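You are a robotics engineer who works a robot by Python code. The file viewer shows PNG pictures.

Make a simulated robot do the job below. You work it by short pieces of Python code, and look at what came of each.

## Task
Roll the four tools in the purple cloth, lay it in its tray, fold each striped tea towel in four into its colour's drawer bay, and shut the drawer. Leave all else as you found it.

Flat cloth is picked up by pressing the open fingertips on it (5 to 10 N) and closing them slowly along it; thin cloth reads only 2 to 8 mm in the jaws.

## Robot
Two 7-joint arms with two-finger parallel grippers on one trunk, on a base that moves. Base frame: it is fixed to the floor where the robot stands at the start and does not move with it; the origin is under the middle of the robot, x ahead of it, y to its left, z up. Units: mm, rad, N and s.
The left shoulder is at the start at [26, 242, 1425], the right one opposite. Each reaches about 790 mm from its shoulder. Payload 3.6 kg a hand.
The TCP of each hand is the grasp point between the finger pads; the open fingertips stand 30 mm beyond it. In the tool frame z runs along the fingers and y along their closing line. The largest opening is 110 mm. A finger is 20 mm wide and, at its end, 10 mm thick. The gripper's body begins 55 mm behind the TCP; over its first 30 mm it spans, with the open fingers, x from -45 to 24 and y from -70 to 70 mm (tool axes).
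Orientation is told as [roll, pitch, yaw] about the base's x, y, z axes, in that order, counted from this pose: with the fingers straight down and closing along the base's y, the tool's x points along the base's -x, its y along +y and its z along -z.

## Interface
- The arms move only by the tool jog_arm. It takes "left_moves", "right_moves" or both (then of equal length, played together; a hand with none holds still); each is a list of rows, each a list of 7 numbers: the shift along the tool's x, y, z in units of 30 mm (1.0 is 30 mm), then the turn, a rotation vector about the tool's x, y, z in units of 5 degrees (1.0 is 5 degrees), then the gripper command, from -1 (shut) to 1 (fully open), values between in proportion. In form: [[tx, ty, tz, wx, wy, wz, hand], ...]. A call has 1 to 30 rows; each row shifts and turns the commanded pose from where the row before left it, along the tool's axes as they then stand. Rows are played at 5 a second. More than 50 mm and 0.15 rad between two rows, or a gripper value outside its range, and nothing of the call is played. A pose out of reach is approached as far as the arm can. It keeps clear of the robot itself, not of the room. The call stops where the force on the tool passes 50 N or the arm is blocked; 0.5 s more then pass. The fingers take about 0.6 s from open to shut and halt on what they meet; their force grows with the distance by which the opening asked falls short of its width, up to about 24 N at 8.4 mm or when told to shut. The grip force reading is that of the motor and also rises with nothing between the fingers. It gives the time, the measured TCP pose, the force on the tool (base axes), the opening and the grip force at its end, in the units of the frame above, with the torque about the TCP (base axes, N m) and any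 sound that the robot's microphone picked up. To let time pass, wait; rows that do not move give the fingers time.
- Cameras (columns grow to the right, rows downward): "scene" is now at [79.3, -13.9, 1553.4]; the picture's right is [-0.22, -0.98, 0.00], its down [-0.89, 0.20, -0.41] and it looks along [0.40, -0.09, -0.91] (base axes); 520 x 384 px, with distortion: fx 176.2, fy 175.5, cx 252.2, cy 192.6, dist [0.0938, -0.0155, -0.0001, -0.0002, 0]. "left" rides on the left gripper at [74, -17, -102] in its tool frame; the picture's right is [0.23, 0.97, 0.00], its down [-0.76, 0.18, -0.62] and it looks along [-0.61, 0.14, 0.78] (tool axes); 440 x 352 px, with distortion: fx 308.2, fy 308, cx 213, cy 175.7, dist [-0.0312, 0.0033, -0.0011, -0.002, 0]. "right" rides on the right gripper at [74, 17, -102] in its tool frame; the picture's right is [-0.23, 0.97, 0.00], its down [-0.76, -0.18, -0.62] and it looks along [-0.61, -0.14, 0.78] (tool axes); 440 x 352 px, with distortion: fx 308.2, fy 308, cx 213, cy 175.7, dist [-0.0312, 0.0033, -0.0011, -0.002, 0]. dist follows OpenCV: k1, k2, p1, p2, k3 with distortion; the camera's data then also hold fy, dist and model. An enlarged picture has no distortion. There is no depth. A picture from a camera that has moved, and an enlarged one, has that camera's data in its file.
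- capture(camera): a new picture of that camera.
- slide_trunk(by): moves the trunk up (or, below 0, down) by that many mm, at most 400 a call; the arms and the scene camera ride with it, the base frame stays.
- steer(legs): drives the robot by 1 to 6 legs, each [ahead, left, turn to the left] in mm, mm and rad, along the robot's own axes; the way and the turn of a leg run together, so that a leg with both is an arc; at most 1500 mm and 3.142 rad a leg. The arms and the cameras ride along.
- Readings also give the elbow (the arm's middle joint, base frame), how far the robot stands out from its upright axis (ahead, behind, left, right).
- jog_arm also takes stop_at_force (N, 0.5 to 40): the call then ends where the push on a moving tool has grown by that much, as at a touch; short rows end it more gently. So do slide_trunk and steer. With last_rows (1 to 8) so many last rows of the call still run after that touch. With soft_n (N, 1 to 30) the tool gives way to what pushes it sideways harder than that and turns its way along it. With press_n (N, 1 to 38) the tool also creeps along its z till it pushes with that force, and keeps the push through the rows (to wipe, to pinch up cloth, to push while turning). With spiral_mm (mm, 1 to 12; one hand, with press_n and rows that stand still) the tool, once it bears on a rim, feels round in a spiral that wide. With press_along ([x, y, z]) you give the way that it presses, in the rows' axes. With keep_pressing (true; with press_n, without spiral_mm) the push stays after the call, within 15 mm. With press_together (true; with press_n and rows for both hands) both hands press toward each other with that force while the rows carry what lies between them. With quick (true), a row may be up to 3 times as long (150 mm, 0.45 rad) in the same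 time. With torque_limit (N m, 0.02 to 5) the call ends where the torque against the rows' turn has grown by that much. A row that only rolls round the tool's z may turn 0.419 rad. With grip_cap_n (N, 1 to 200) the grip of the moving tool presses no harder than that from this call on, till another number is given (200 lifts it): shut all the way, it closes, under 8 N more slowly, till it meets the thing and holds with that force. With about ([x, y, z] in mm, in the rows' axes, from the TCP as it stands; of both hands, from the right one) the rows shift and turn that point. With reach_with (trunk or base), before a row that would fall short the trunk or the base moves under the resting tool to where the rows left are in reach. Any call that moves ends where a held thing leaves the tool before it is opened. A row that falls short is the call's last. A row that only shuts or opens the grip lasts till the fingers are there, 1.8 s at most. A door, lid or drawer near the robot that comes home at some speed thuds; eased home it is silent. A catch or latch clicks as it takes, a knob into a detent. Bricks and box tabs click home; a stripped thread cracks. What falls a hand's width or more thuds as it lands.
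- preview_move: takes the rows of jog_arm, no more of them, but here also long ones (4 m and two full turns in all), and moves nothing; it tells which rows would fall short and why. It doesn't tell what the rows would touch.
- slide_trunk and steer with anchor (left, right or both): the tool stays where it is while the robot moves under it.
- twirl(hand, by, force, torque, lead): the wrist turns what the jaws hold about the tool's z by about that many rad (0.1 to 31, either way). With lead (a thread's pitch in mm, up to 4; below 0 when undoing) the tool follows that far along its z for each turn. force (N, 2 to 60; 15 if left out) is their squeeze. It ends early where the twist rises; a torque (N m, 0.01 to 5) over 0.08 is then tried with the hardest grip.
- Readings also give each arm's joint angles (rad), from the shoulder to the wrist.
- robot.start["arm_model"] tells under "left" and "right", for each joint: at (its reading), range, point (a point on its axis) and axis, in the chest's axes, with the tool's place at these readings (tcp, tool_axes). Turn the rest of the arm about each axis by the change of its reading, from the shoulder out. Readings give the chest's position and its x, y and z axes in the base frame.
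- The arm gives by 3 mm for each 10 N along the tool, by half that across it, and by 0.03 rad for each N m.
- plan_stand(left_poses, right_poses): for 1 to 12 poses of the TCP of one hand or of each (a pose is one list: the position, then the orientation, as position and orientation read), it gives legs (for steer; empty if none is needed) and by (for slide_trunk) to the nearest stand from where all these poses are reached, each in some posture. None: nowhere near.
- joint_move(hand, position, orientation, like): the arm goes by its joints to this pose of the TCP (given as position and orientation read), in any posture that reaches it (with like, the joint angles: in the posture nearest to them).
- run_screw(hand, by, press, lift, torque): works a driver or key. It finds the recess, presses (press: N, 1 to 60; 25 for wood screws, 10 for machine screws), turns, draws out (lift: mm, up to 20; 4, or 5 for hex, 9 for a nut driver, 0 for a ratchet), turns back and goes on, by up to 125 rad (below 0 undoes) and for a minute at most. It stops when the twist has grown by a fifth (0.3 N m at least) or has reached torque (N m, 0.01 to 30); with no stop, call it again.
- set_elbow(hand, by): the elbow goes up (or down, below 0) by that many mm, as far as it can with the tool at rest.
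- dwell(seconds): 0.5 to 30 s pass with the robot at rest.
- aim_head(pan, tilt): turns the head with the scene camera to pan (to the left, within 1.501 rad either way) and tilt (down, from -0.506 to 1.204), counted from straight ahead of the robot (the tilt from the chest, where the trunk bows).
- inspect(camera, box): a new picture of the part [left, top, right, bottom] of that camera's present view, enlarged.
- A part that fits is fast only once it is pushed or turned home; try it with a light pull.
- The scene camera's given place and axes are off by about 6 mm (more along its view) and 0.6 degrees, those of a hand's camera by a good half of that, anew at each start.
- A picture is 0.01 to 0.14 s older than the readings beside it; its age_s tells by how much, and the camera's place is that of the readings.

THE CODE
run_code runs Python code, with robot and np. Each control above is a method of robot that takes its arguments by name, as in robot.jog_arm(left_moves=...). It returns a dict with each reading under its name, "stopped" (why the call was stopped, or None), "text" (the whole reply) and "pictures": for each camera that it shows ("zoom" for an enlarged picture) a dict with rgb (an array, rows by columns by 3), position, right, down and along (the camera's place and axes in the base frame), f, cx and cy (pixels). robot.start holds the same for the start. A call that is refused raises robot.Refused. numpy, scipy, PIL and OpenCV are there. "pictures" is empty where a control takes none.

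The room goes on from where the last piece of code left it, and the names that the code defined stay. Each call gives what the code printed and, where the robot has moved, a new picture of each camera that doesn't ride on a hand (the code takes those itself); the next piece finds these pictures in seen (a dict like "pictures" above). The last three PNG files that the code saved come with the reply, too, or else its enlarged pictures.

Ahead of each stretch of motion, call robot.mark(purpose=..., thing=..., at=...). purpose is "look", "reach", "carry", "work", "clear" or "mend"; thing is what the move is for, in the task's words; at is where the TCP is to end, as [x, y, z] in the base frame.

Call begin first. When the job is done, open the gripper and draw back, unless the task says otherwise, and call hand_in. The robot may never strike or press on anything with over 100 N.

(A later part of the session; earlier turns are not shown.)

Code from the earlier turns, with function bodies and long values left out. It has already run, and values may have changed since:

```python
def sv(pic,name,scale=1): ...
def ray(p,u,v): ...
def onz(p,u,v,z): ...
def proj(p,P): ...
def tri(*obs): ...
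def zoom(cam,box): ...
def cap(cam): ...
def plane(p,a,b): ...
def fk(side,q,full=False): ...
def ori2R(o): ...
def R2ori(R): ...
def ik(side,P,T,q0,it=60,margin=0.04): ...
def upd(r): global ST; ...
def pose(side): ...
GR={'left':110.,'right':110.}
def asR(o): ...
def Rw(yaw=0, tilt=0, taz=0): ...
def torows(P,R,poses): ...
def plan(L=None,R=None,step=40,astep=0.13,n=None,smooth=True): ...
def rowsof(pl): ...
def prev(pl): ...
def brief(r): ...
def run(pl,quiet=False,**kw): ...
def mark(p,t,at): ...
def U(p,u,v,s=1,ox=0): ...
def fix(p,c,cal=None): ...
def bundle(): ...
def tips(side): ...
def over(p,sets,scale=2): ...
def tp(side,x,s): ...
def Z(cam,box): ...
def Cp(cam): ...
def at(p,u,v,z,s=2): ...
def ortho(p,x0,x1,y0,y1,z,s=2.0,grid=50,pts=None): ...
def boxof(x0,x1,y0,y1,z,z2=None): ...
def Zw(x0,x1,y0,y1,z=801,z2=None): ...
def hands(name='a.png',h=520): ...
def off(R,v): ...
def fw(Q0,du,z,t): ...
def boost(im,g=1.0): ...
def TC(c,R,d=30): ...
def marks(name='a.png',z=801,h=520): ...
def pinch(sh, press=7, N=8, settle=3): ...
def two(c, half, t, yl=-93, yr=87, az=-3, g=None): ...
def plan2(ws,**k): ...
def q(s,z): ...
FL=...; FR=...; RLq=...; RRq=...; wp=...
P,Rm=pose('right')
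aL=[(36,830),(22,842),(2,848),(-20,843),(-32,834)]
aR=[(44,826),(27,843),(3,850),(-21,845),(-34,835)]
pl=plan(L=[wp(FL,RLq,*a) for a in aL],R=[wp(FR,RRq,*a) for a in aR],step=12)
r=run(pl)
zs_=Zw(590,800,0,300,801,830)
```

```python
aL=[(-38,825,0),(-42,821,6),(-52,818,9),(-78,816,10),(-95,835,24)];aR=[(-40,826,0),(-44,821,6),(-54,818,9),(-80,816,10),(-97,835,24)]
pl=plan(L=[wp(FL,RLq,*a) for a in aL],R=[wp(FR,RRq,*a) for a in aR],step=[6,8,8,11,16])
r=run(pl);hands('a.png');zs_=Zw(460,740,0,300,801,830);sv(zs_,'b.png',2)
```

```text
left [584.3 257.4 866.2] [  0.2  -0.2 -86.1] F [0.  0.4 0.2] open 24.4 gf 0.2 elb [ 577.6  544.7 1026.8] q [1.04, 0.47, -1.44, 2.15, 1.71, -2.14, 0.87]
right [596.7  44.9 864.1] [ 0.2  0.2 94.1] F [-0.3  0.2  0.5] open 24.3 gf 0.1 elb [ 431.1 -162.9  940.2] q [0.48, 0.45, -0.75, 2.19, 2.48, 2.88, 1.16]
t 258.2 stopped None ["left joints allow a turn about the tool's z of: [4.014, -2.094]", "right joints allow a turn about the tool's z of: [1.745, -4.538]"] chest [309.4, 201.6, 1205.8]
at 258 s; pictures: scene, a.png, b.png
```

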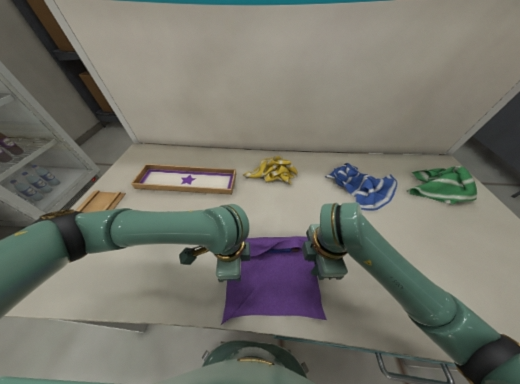

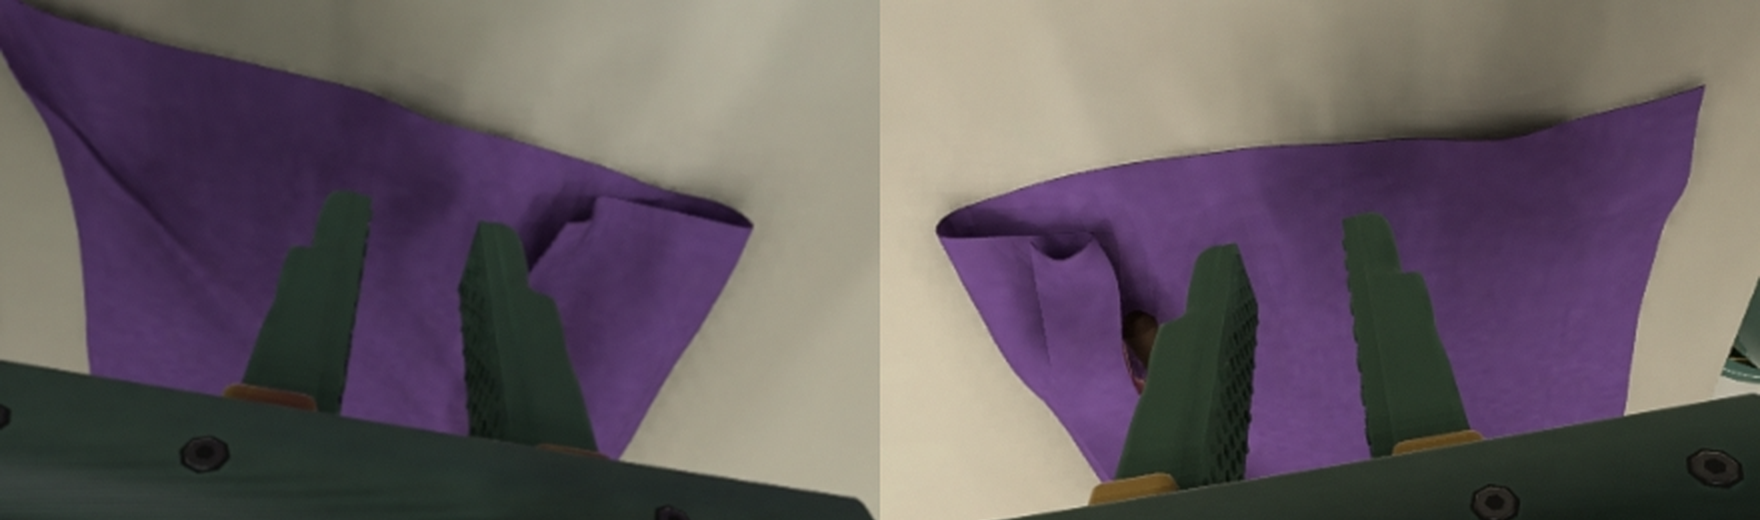

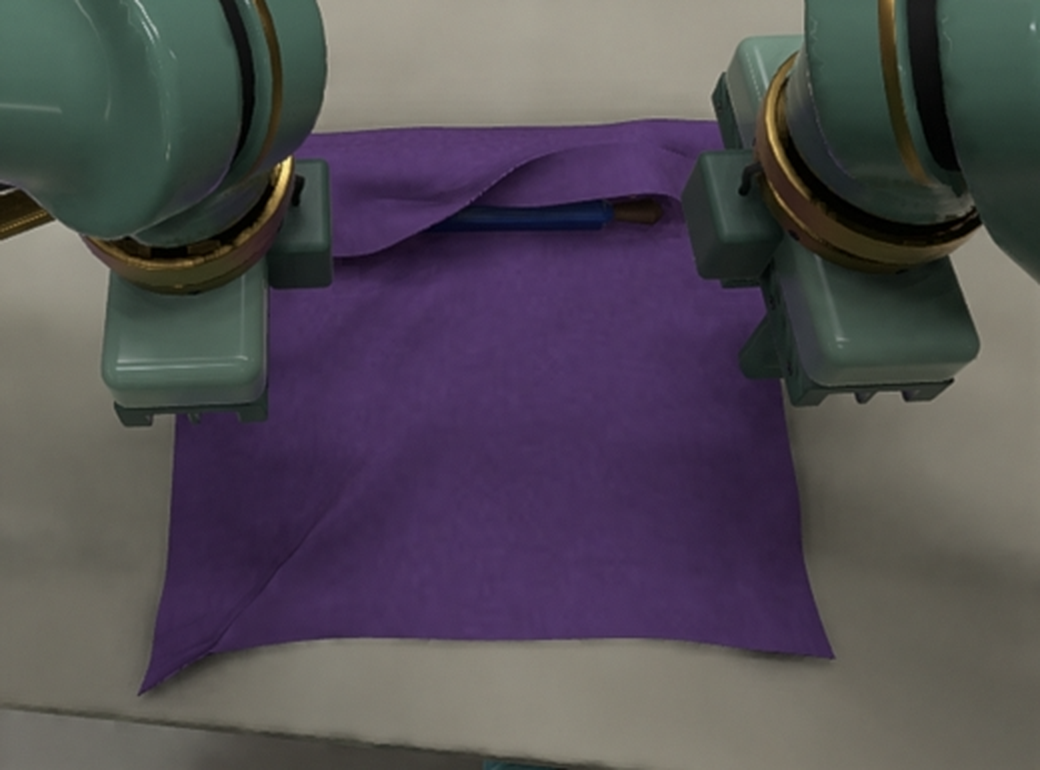

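```python
rr=Cp('right');zr=Z('right',[20,80,160,192]);sv(zr,'a.png',2)
za_=Zw(630,700,20,180,820);sv(za_,'b.png',2)
```

```text
at 258 s; pictures: a.png, b.png
```

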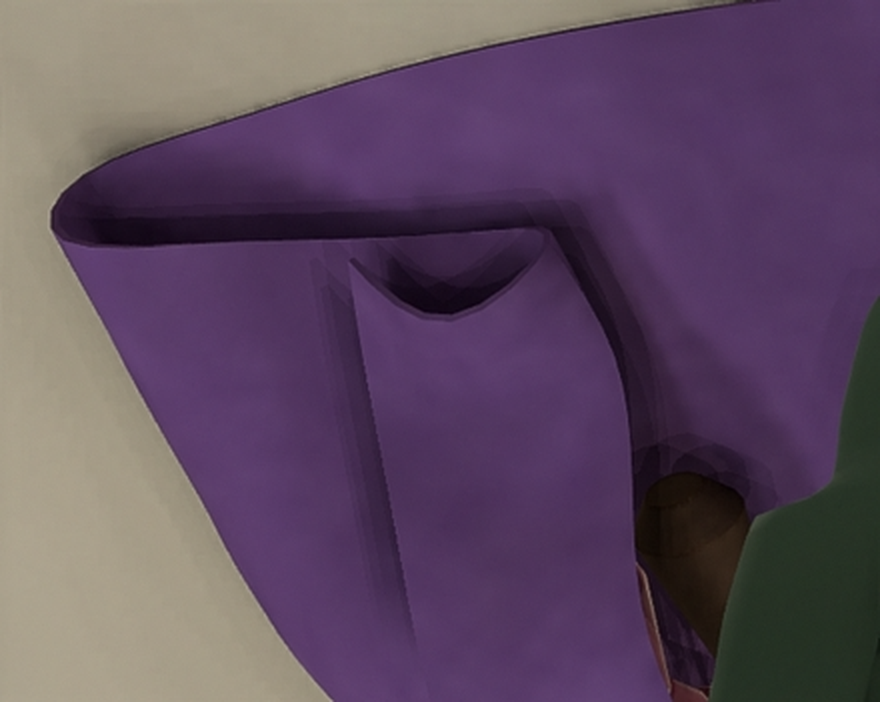

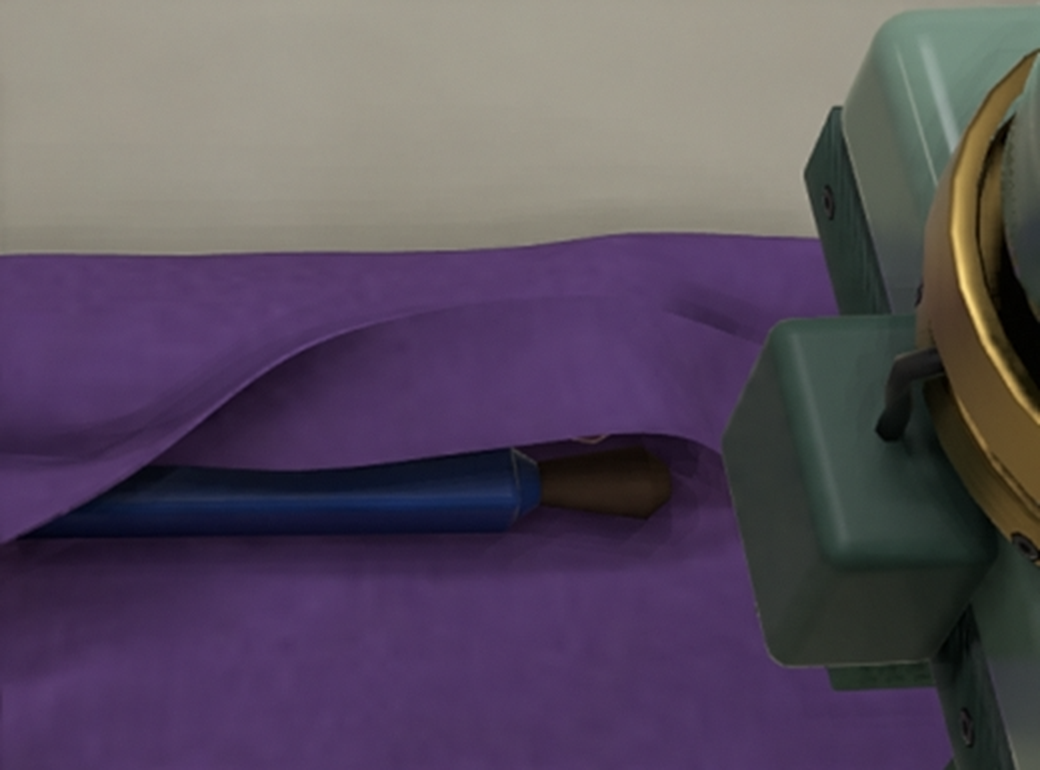

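```python
print(at(za_,380,316,838),at(za_,580,296,832),at(za_,450,455,820))
mark('work','the flap of the purple cloth',[620,55,846])
ws=[((650,90,885),None,6),((688,122,880),None,2),((688,122,862),),((656,112,861),),((638,84,855),),((622,56,846),),((600,50,860),None,20)]
pl=plan(R=ws,step=[30,25,9,10,12,12,14]);t=prev(pl);print(t)
if 'short' not in t[1]:
    r=run(pl);hands('a.png');zs_=Zw(460,740,0,300,801,830);sv(zs_,'b.png',2)
```

```text
[665.6 120.6 838. ] [673.1  86.2 832. ] [650.1 108.1 820. ]
(19, 'every row is in reach')
left [584.  257.6 866.3] [  0.1  -0.3 -86.1] F [ 0.4 -0.8 -0.7] open 24.4 gf 0.0 elb [ 577.7  547.3 1025.2] q [1.04, 0.47, -1.44, 2.15, 1.71, -2.14, 0.87]
right [601.1  50.  861.1] [ 0.2 -0.2 94.2] F [ 0.2 -0.8  0. ] open 20.2 gf 0.0 elb [ 437.1 -161.1  941.7] q [0.5, 0.43, -0.76, 2.16, 2.52, 2.83, 1.2]
t 262.6 stopped None ["right joints allow a turn about the tool's z of: [1.745, -4.538]"] chest [309.5, 201.8, 1205.6]
at 263 s; pictures: scene, a.png, b.png
```

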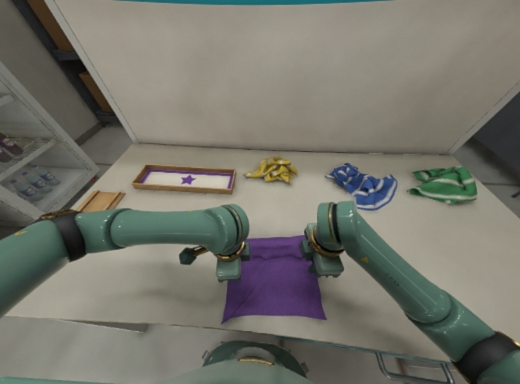

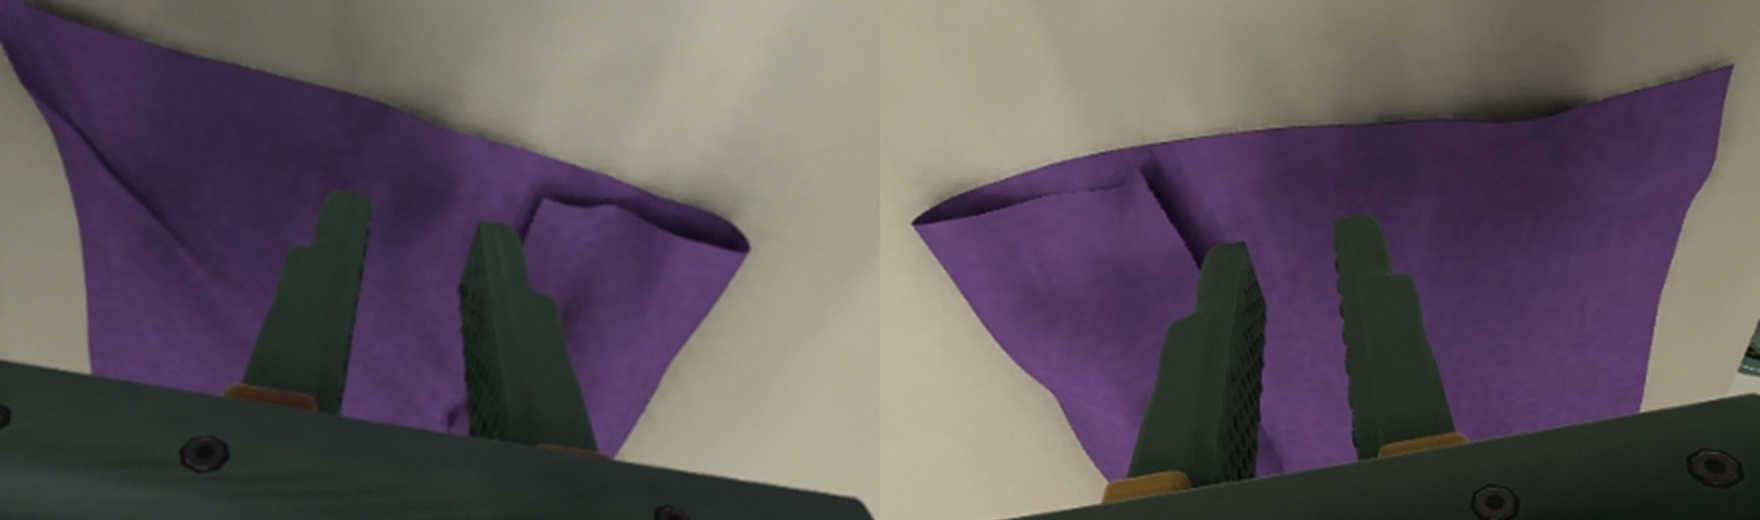

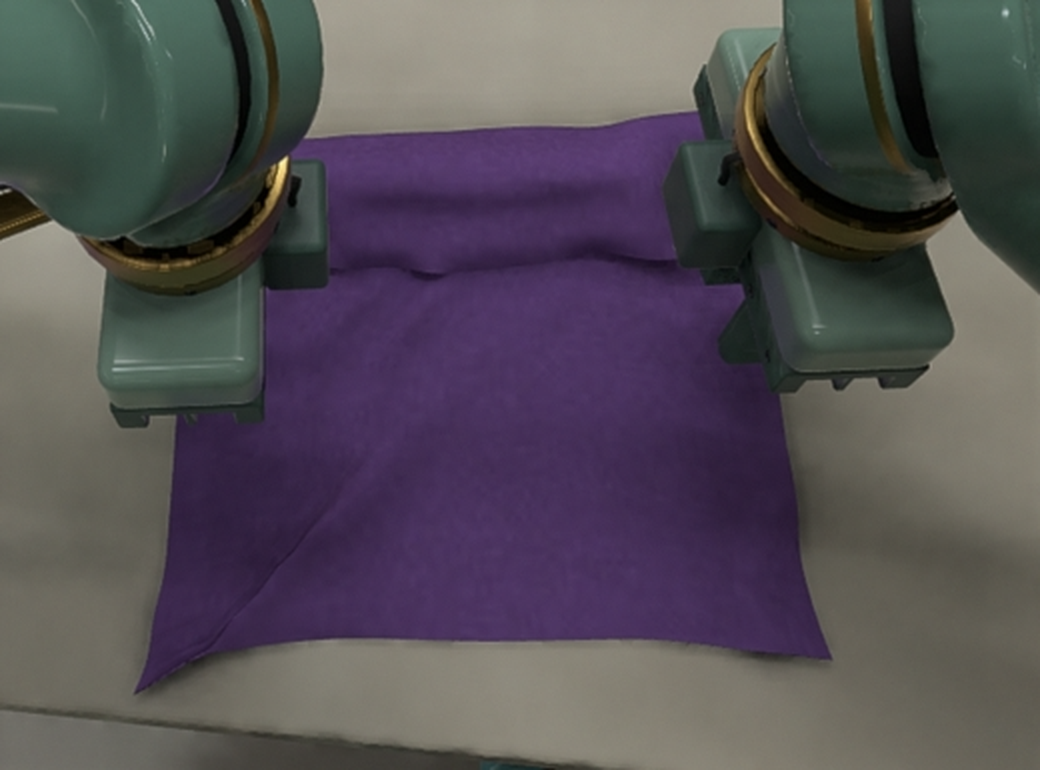

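```python
print([at(zs_,u,v,801) for u,v in [(134,694),(210,655),(830,659),(770,653),(500,268)]],at(zs_,500,128,818),at(zs_,500,228,810))
mark('reach','the near edge of the purple cloth',[501,252,831])
pl=plan(L=[((515,254,860),Rw(-90),32),((501,252,840),)],R=[((522,52,860),Rw(90),32),((510,52,840),)],step=[25,12]);t=prev(pl);print(t)
if 'short' not in t[1]:
    r=run(pl);marks('a.png');zs_=Zw(460,740,0,300,801,830);sv(zs_,'b.png',2)
```

```text
[array([468.4, 281.4, 801. ]), array([481. , 255.2, 801. ]), array([487.2,  28.6, 801. ]), array([488.3,  50.1, 801. ]), array([627.1, 141.6, 801. ])] [685.9 140.2 818. ] [641.5 141.7 810. ]
(7, 'every row is in reach')
left [501.9 252.2 839.8] [  0.3   0.1 -89.9] F [ 0.2  0.1 -0.5] open 32.3 gf 0.0 elb [ 558.5  533.2 1001.6] q [0.94, 0.42, -1.61, 2.28, 1.57, -2.18, 1.04]
right [509.2  52.1 840.1] [ 0.1  0.3 90.3] F [-0.4 -0.4 -0.4] open 31.7 gf 0.1 elb [ 364.2 -174.3  923.8] q [0.25, 0.51, -0.84, 2.39, 2.4, 2.76, 1.41]
t 264.4 stopped None ["left joints allow a turn about the tool's z of: [4.014, -0.873]", "right joints allow a turn about the tool's z of: [1.745, -4.887]"] chest [309.3, 201.6, 1206.0]
at 264 s; pictures: scene, a.png, b.png
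```

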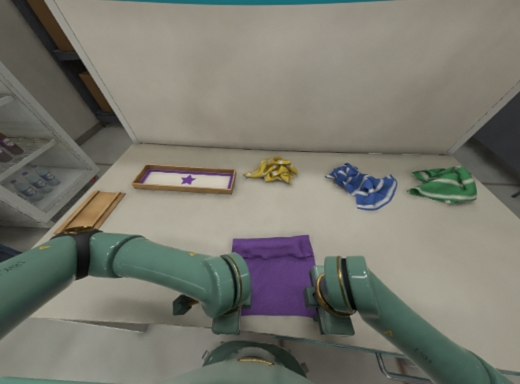

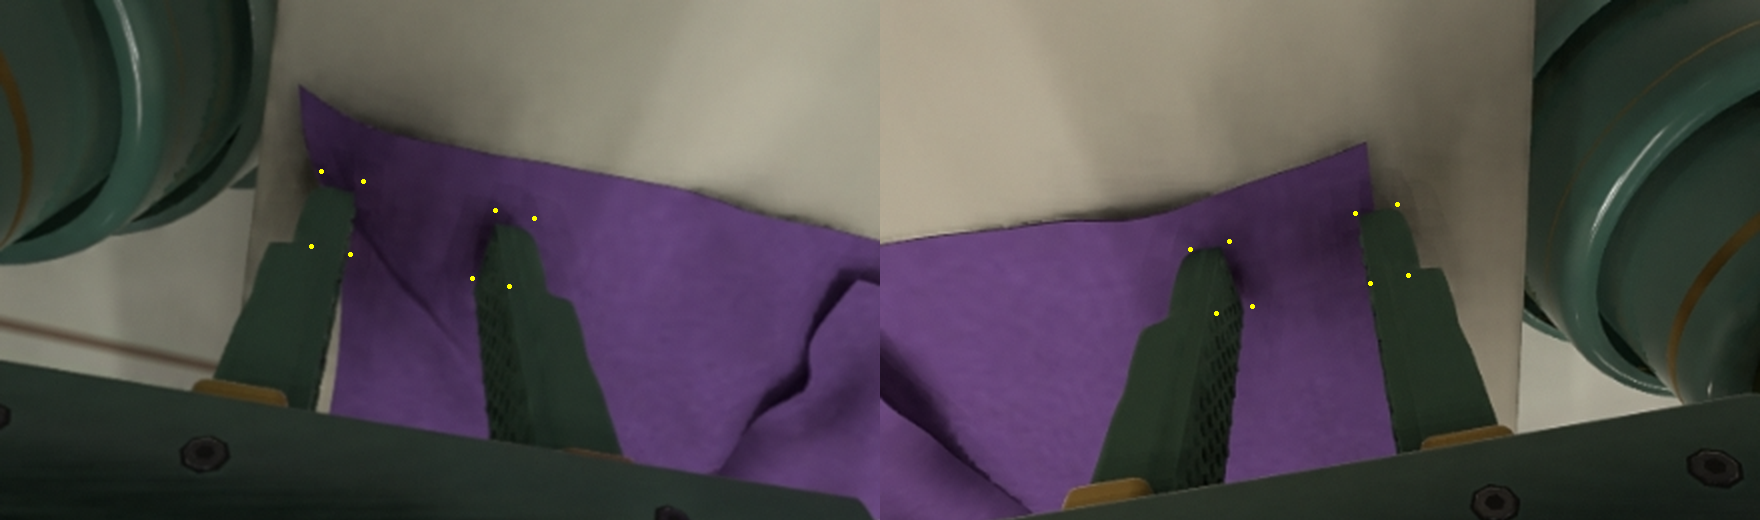

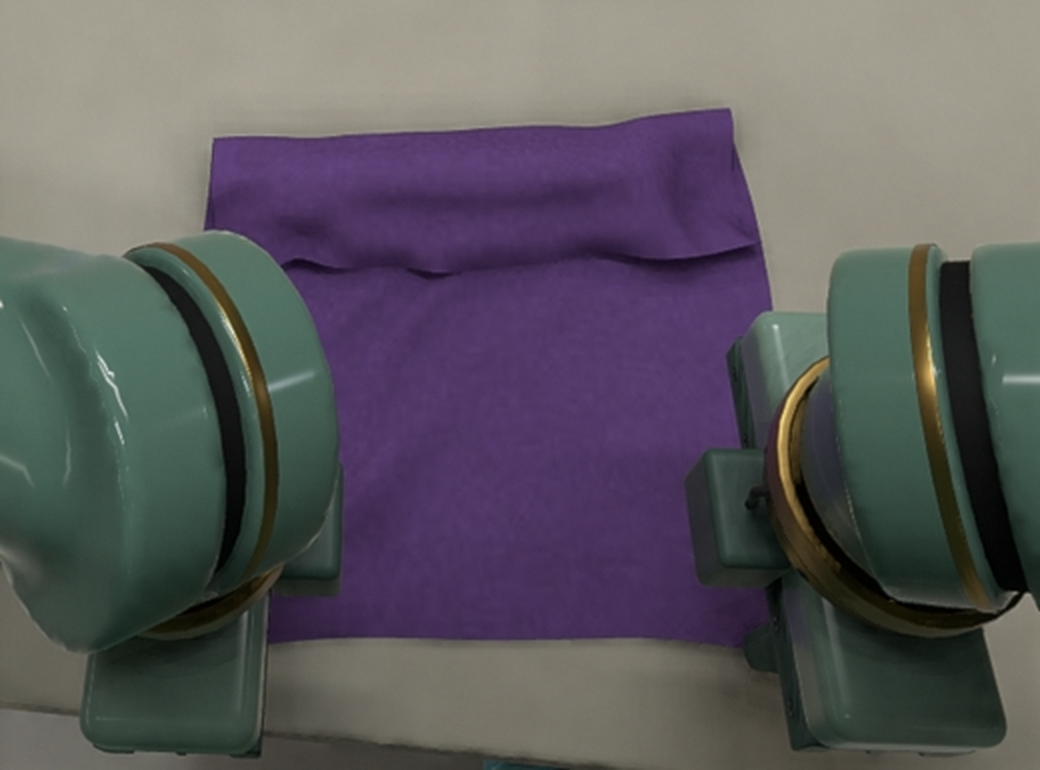

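```python
def easeup(sides,d=(3,10)):
    kw={}
    for s in sides:
        P,_=pose(s);kw['L' if s=='left' else 'R']=[(P+[0,0,d[0]],),(P+[0,0,d[1]],)]
    r=run(plan(**kw,step=[1,3.5],smooth=False));return r
r=run(plan(L=[((501,254,833),)],R=[((510,51,833),)],step=4,smooth=False),quiet=True)
r=pinch({'left':14,'right':-14},press=6.5)
r=easeup(['left','right'])
hands('a.png')
if min(r['left_opening'],r['right_opening'])>0.7:
    FL=np.array([636,261,0.]);FR=np.array([650,58,0.])
    aL=[(-108,838),(-70,885),(-10,908),(45,892),(78,858)];aR=[(-114,838),(-74,889),(-10,914),(48,896),(82,860)]
    mark('work','the purple cloth round the tools',wp(FL,RLq,*aL[-1])[0])
    pl=plan(L=[wp(FL,RLq,*a) for a in aL],R=[wp(FR,RRq,*a) for a in aR],step=22)
    t=prev(pl);print(t)
    if 'short' not in t[1]:
        r=run(pl);hands('b.png');zs_=Zw(590,800,0,300,801,860);sv(zs_,'c.png',2)
```

```text
left [512.9 253.7 832.4] [  0.    0.2 -90.1] F [-1.8 -1.   6.8] open 3.9 gf 5.2 elb [555.1 537.7 998.9] q [0.93, 0.44, -1.58, 2.24, 1.54, -2.14, 0.96]
right [523.4  50.3 831.6] [ 0.  -0.1 90. ] F [-1.4  1.5  6.6] open 2.2 gf 9.0 elb [ 360.2 -164.8  921. ] q [0.23, 0.47, -0.78, 2.33, 2.43, 2.72, 1.38]
t 268.0 stopped None ["left joints allow a turn about the tool's z of: [3.84, -1.92]", "right joints allow a turn about the tool's z of: [1.745, -4.887]"] chest [308.8, 201.4, 1207.3]
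left [514.  254.8 839.8] [  0.1   0.3 -90.1] F [-0.8 -0.6  0.9] open 2.4 gf 2.7 elb [ 561.9  537.3 1005. ] q [0.96, 0.44, -1.59, 2.26, 1.58, -2.16, 0.99]
right [522.5  50.2 838.5] [ 0.   0.1 90. ] F [-0.3 -0.2 -0.1] open 2.2 gf 8.8 elb [ 371.  -171.9  925.7] q [0.27, 0.49, -0.81, 2.36, 2.42, 2.77, 1.38]
t 269.7 stopped None ["left joints allow a turn about the tool's z of: [4.014, -1.222]", "right joints allow a turn about the tool's z of: [1.745, -4.887]"] chest [309.6, 201.3, 1207.2]
(15, 'every row is in reach')
left [715.7 267.  888.8] [  0.1  -0.4 -86.1] F [-0.9 -0.4  0. ] open 2.0 gf 24.3 elb [ 597.7  530.2 1045.3] q [1.11, 0.41, -1.23, 1.74, 1.79, -2.14, 0.47]
right [733.1  63.5 891.2] [ 0.   0.1 93.7] F [-0.4 -0.8  0.9] open 2.2 gf 8.9 elb [ 524.6 -117.7  985.4] q [0.83, 0.27, -0.74, 1.67, 2.74, 2.65, 1.19]
t 273.2 stopped None ["left joints allow a turn about the tool's z of: [3.665, -2.618]", "right joints allow a turn about the tool's z of: [2.094, -4.189]"] chest [308.3, 202.2, 1205.7]
at 273 s; pictures: scene, a.png, b.png, c.png
```

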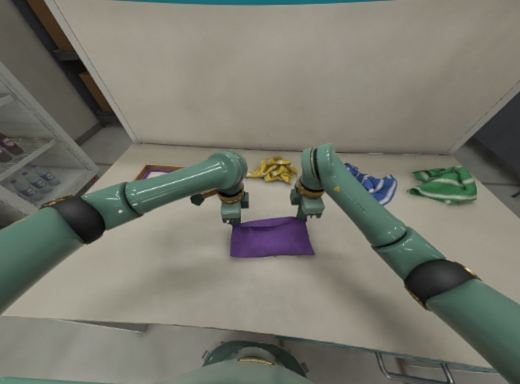

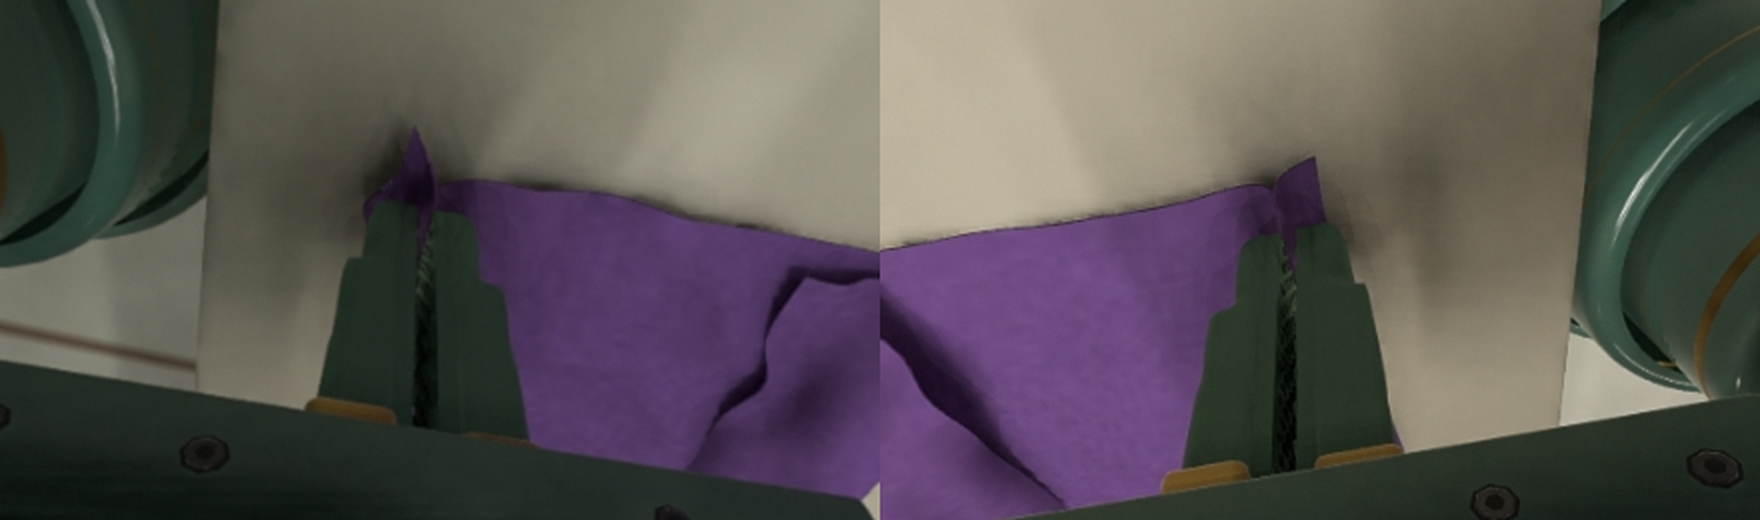

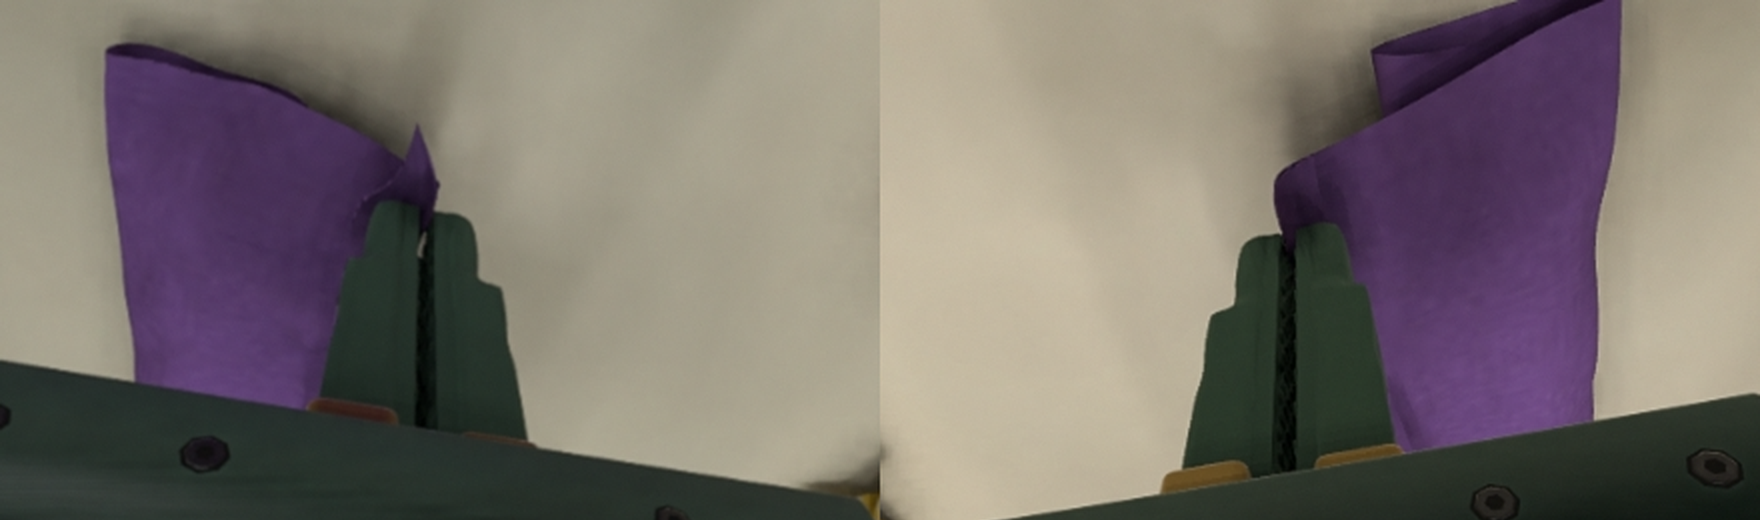

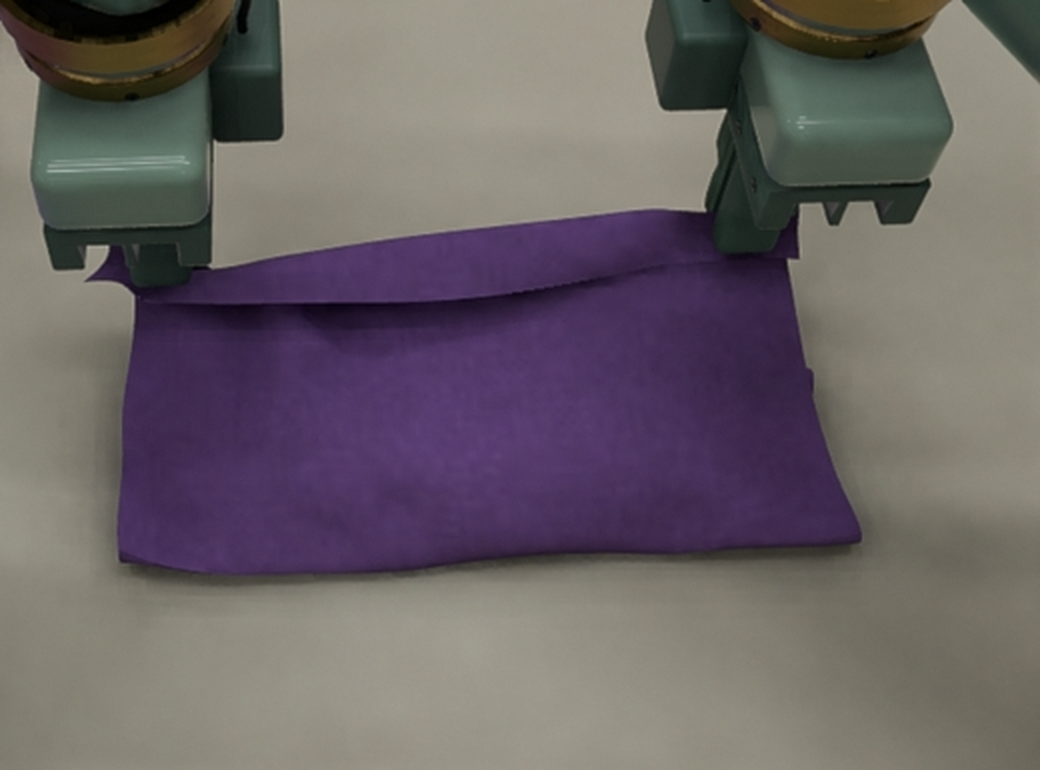

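```python
print([at(zs_,u,v,804) for u,v in [(120,561),(300,573),(500,556),(700,551),(860,541)]],at(zs_,812,370,806))
```

```text
[array([627.3, 277.4, 804. ]), array([625.1, 215.7, 804. ]), array([633. , 147.4, 804. ]), array([636.9,  78.9, 804. ]), array([642.1,  23.5, 804. ])] [705.5  29.5 806. ]
at 273 s; pictures: none, as the robot has not moved
```

```python
aL=[(96,836,0),(106,815,0),(109,811,6),(118,811,9),(144,812,10),(152,835,24)];aR=[(99,838,0),(110,815,0),(113,811,6),(122,811,9),(148,812,10),(156,835,24)]
pl=plan(L=[wp(FL,RLq,*a) for a in aL],R=[wp(FR,RRq,*a) for a in aR],step=[12,10,8,8,11,14])
t=prev(pl);print(t)
if 'short' not in t[1]:
    r=run(pl);hands('b.png');zs_=Zw(590,800,0,300,801,860);sv(zs_,'c.png',2)
```

```text
(14, 'every row is in reach')
left [786.  270.7 864.2] [ -0.4   0.5 -85.9] F [ 0.4 -0.7  0.1] open 23.8 gf 0.1 elb [ 605.7  492.5 1048.3] q [1.12, 0.3, -1.15, 1.38, 1.67, -2.05, 0.17]
right [805.3  69.9 864.6] [ 0.2  0.5 94.1] F [ 0.2  0.  -0.5] open 24.1 gf 0.1 elb [544.  -34.9 989.5] q [0.86, -0.01, -0.46, 1.24, 2.5, 2.45, 0.97]
t 276.4 stopped None ["left joints allow a turn about the tool's z of: [3.142, -2.793]", "right joints allow a turn about the tool's z of: [2.269, -4.189]"] chest [308.3, 202.4, 1205.6]
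at 276 s; pictures: scene, b.png, c.png
```

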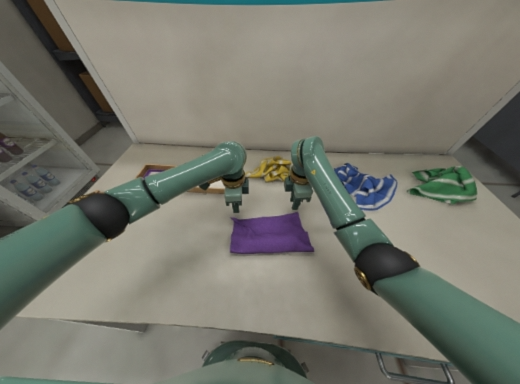

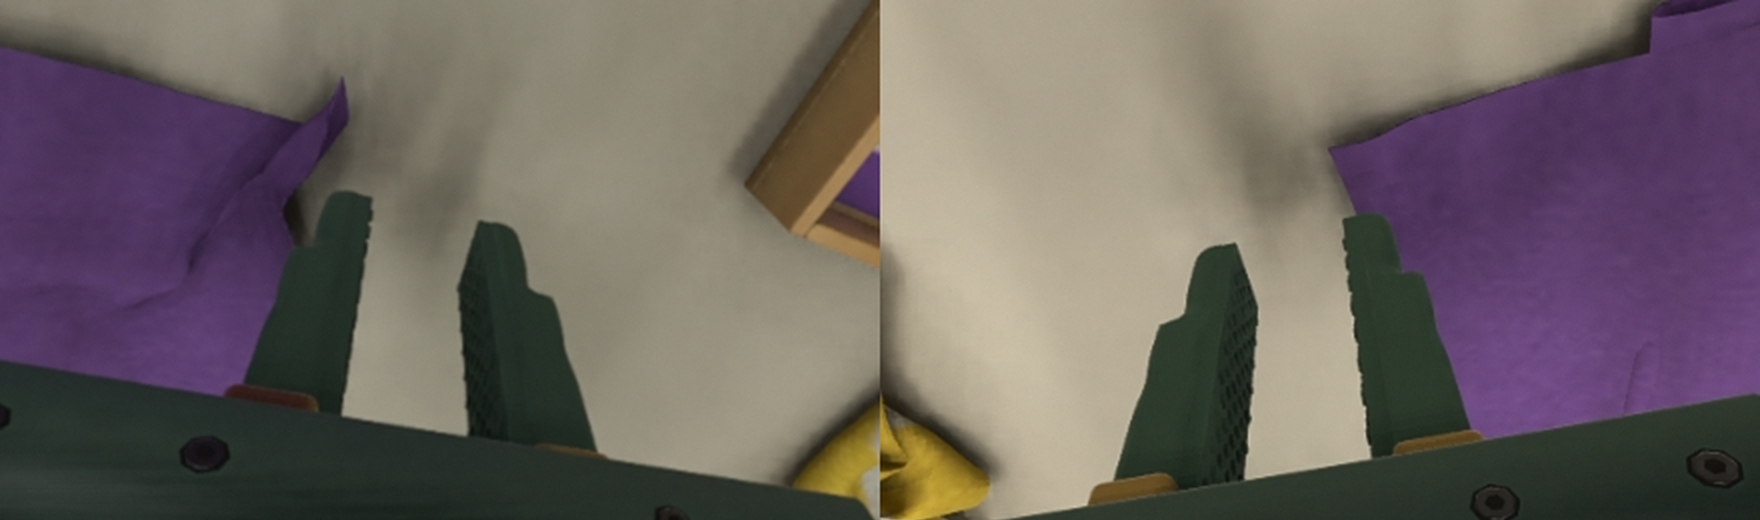

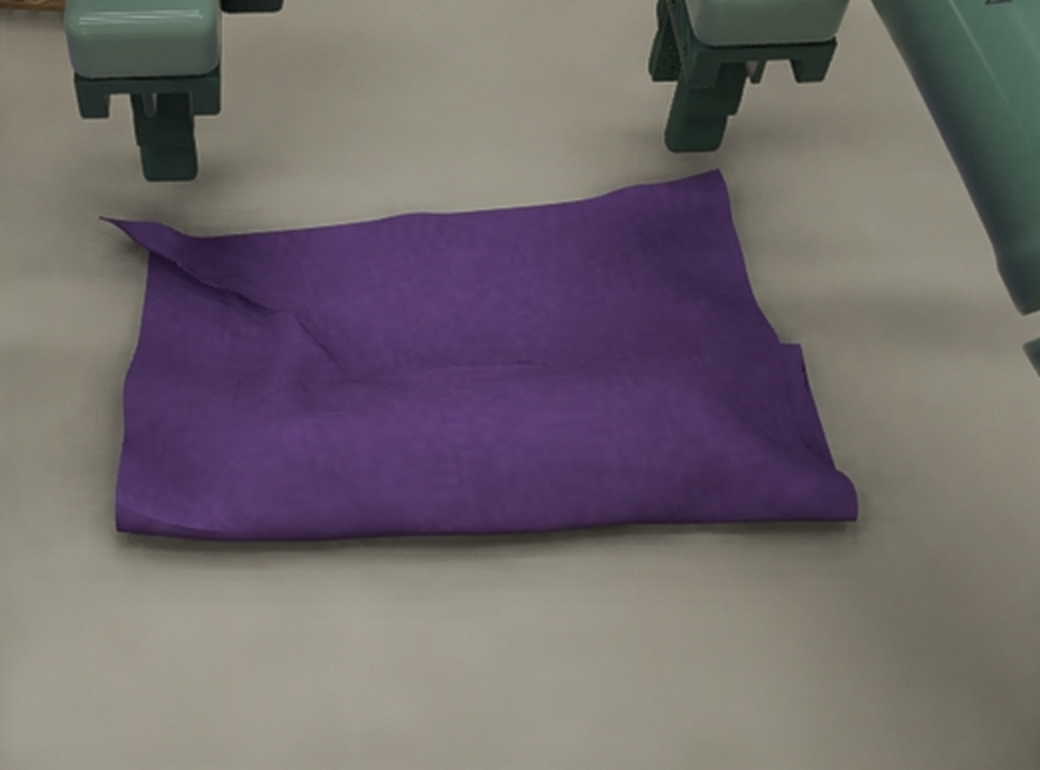

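```python
print('near',at(zs_,490,533,804),'crest far',at(zs_,490,363,826),'edge',at(zs_,490,210,802),'inner back',at(zs_,800,345,806),'sides',at(zs_,117,530,804),at(zs_,858,520,804))
mark('reach','the roll',[675,152,834])
pl=plan(L=[((760,240,885),None,50),((678,153,880),Rw(-86),80),((675,152,860),)],R=[((790,20,890),None,30),((720,-90,900),None,32),(None,)],step=[25,28,12])
t=prev(pl);print(t)
if 'short' not in t[1]:
    r=run(pl);l=Cp('left');over(l,[(l,[[p[0],p[1],803] for p in tips('left')],'yellow')]).save('b.png');zs_=Zw(590,800,0,300,801,860);sv(zs_,'c.png',2)
```

```text
near [641.1 150.6 804. ] crest far [694.2 150.2 826. ] edge [774.9 145.2 802. ] inner back [715.7  32.3 806. ] sides [638.2 279.8 804. ] [649.6  22.9 804. ]
(10, 'every row is in reach')
left [675.4 152.3 860.1] [  0.    0.2 -85.9] F [ 0.1 -0.5  0.2] open 80.1 gf 0.1 elb [ 602.4  429.3 1031.9] q [1.09, 0.09, -1.34, 1.55, 1.68, -2.1, 0.62]
right [720.9 -90.2 896.8] [-0.2  0.2 94.2] F [ 0.4 -0.8 -0.4] open 30.9 gf 0.0 elb [ 472.7 -194.4  979.1] q [0.66, 0.53, -0.41, 1.79, 2.67, 2.76, 0.77]
t 278.8 stopped None ["left joints allow a turn about the tool's z of: [3.491, -2.443]", "right joints allow a turn about the tool's z of: [2.269, -3.84]"] chest [308.3, 202.3, 1205.3]
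at 279 s; pictures: scene, b.png, c.png
```

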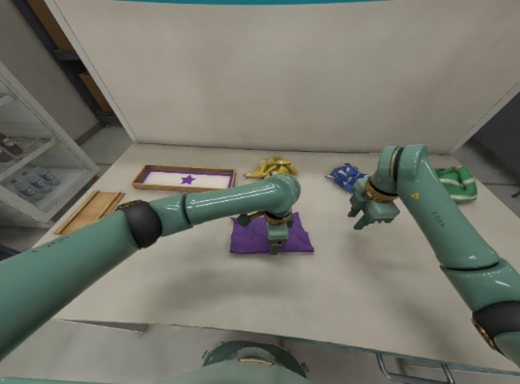

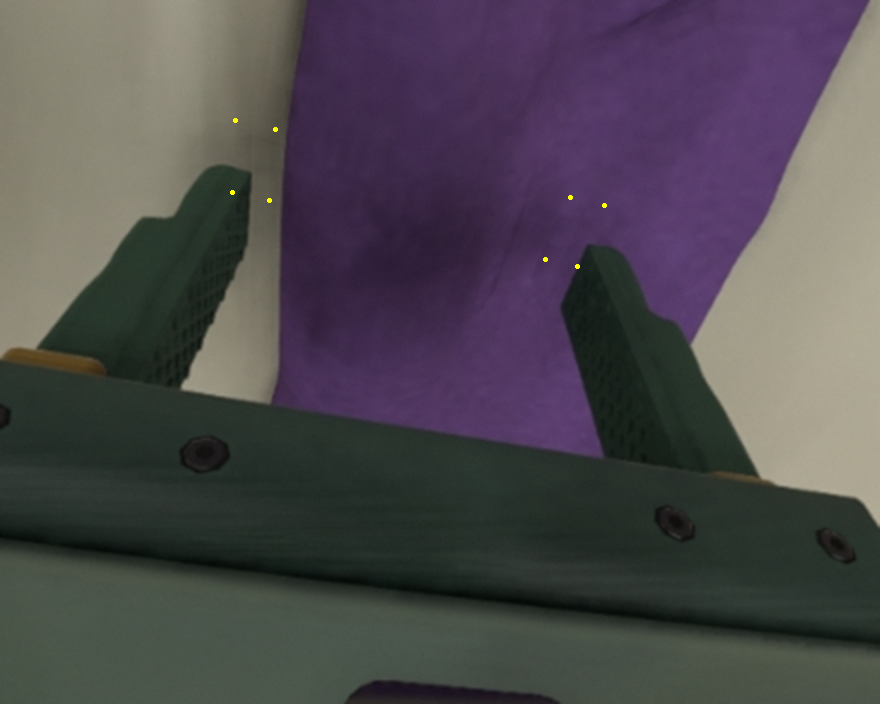

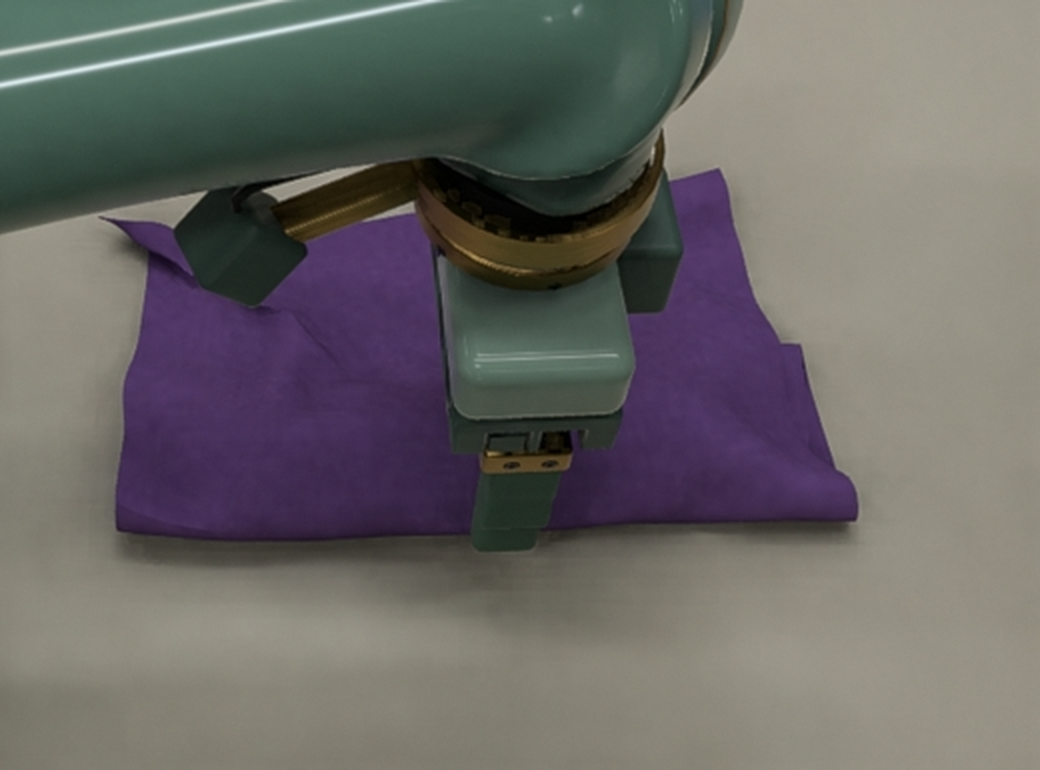

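```python
r=run(plan(L=[((675,152,834),)],step=5,smooth=False),stop_at_force=3)
P,Rm=pose('left')
if not r['stopped']:
    r=run(plan(L=[((670,152,834),None,56)],n=[6],smooth=False),grip_cap_n=2.5)
l=Cp('left');sv(l,'b.png',2);zs_=Zw(590,800,0,300,801,860);sv(zs_,'c.png',2)
```

```text
left [674.6 150.2 834.7] [  0.    0.2 -85.9] F [-0.3 -0.1  0. ] open 80.1 gf 0.0 elb [ 591.1  430.3 1021.1] q [1.04, 0.09, -1.34, 1.51, 1.59, -2.04, 0.55]
right [720.4 -90.3 896.3] [-0.1  0.2 94.2] F [ 0.   0.2 -1. ] open 30.9 gf 0.1 elb [ 472.7 -194.4  979.1] q [0.66, 0.53, -0.41, 1.79, 2.67, 2.76, 0.77]
t 280.3 stopped None ["left joints allow a turn about the tool's z of: [3.491, -2.443]"] chest [308.4, 202.3, 1205.3]
left [670.8 154.9 833.3] [  0.3  -0.4 -85.7] F [-0.5  0.3  0.3] open 56.0 gf 0.0 elb [ 592.3  435.  1014.7] q [1.03, 0.1, -1.35, 1.54, 1.58, -2.04, 0.56]
right [720.4 -90.3 896.3] [-0.1  0.2 94.2] F [0.2 0.7 0.1] open 30.9 gf 0.1 elb [ 472.7 -194.4  979.1] q [0.66, 0.53, -0.41, 1.79, 2.67, 2.76, 0.77]
t 282.9 stopped None ["left joints allow a turn about the tool's z of: [3.491, -2.443]"] chest [308.3, 202.2, 1205.3]
at 283 s; pictures: scene, b.png, c.png
```

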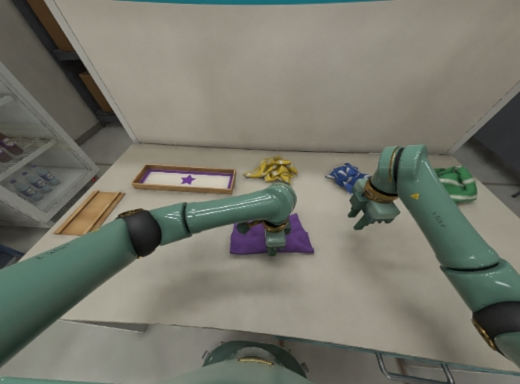

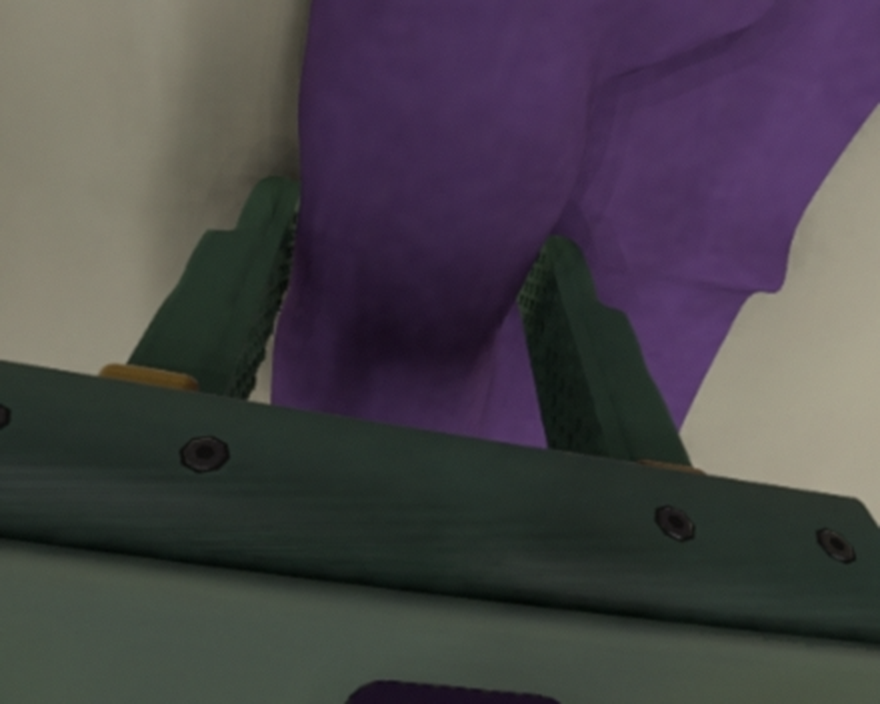

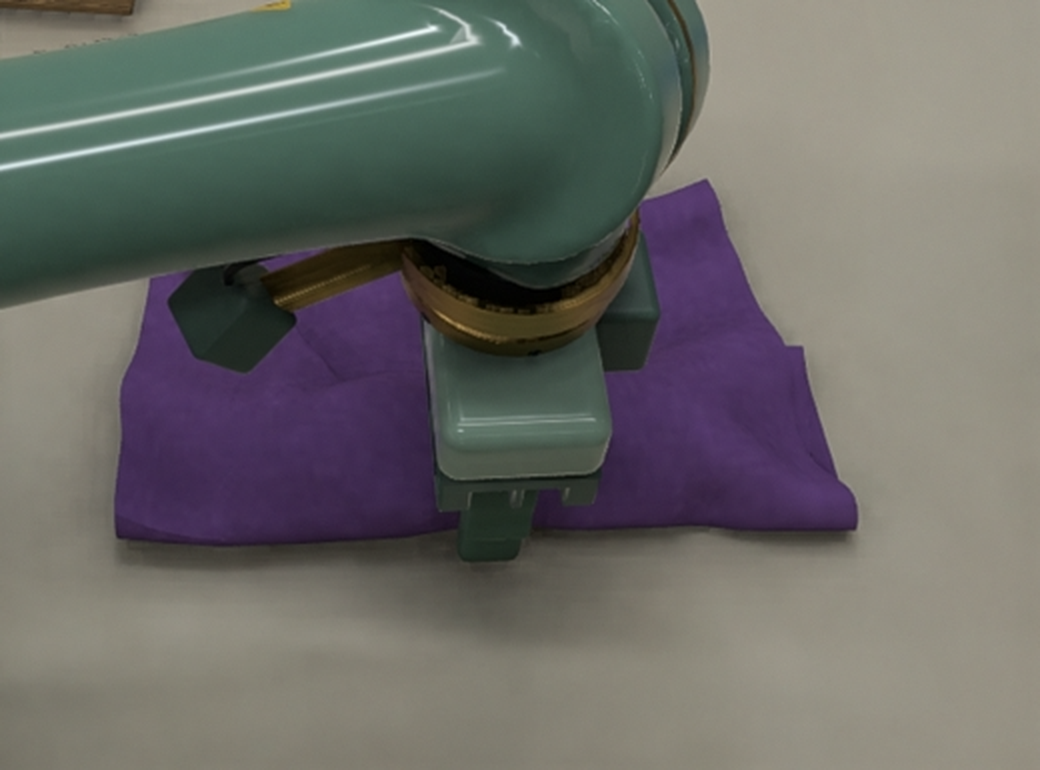

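```python
for g in (52,48.5,45,41.5,38):
    r=upd(robot.jog_arm(left_moves=[[0,0,0,0,0,0,g/55-1]],grip_cap_n=2.5));GR['left']=g
    print(g,r['left_opening'],r['left_gripper_force'],r['t'])
    if r['left_gripper_force']>1.8: break
l=Cp('left');sv(l,'b.png',2);zs_=Zw(590,800,0,300,801,860);sv(zs_,'c.png',2)
```

```text
52 50.2 0.1 283.7
48.5 48.9 0.0 284.3
45 45.0 0.2 284.9
41.5 42.8 4.5 285.5
at 285 s; pictures: scene, b.png, c.png
```

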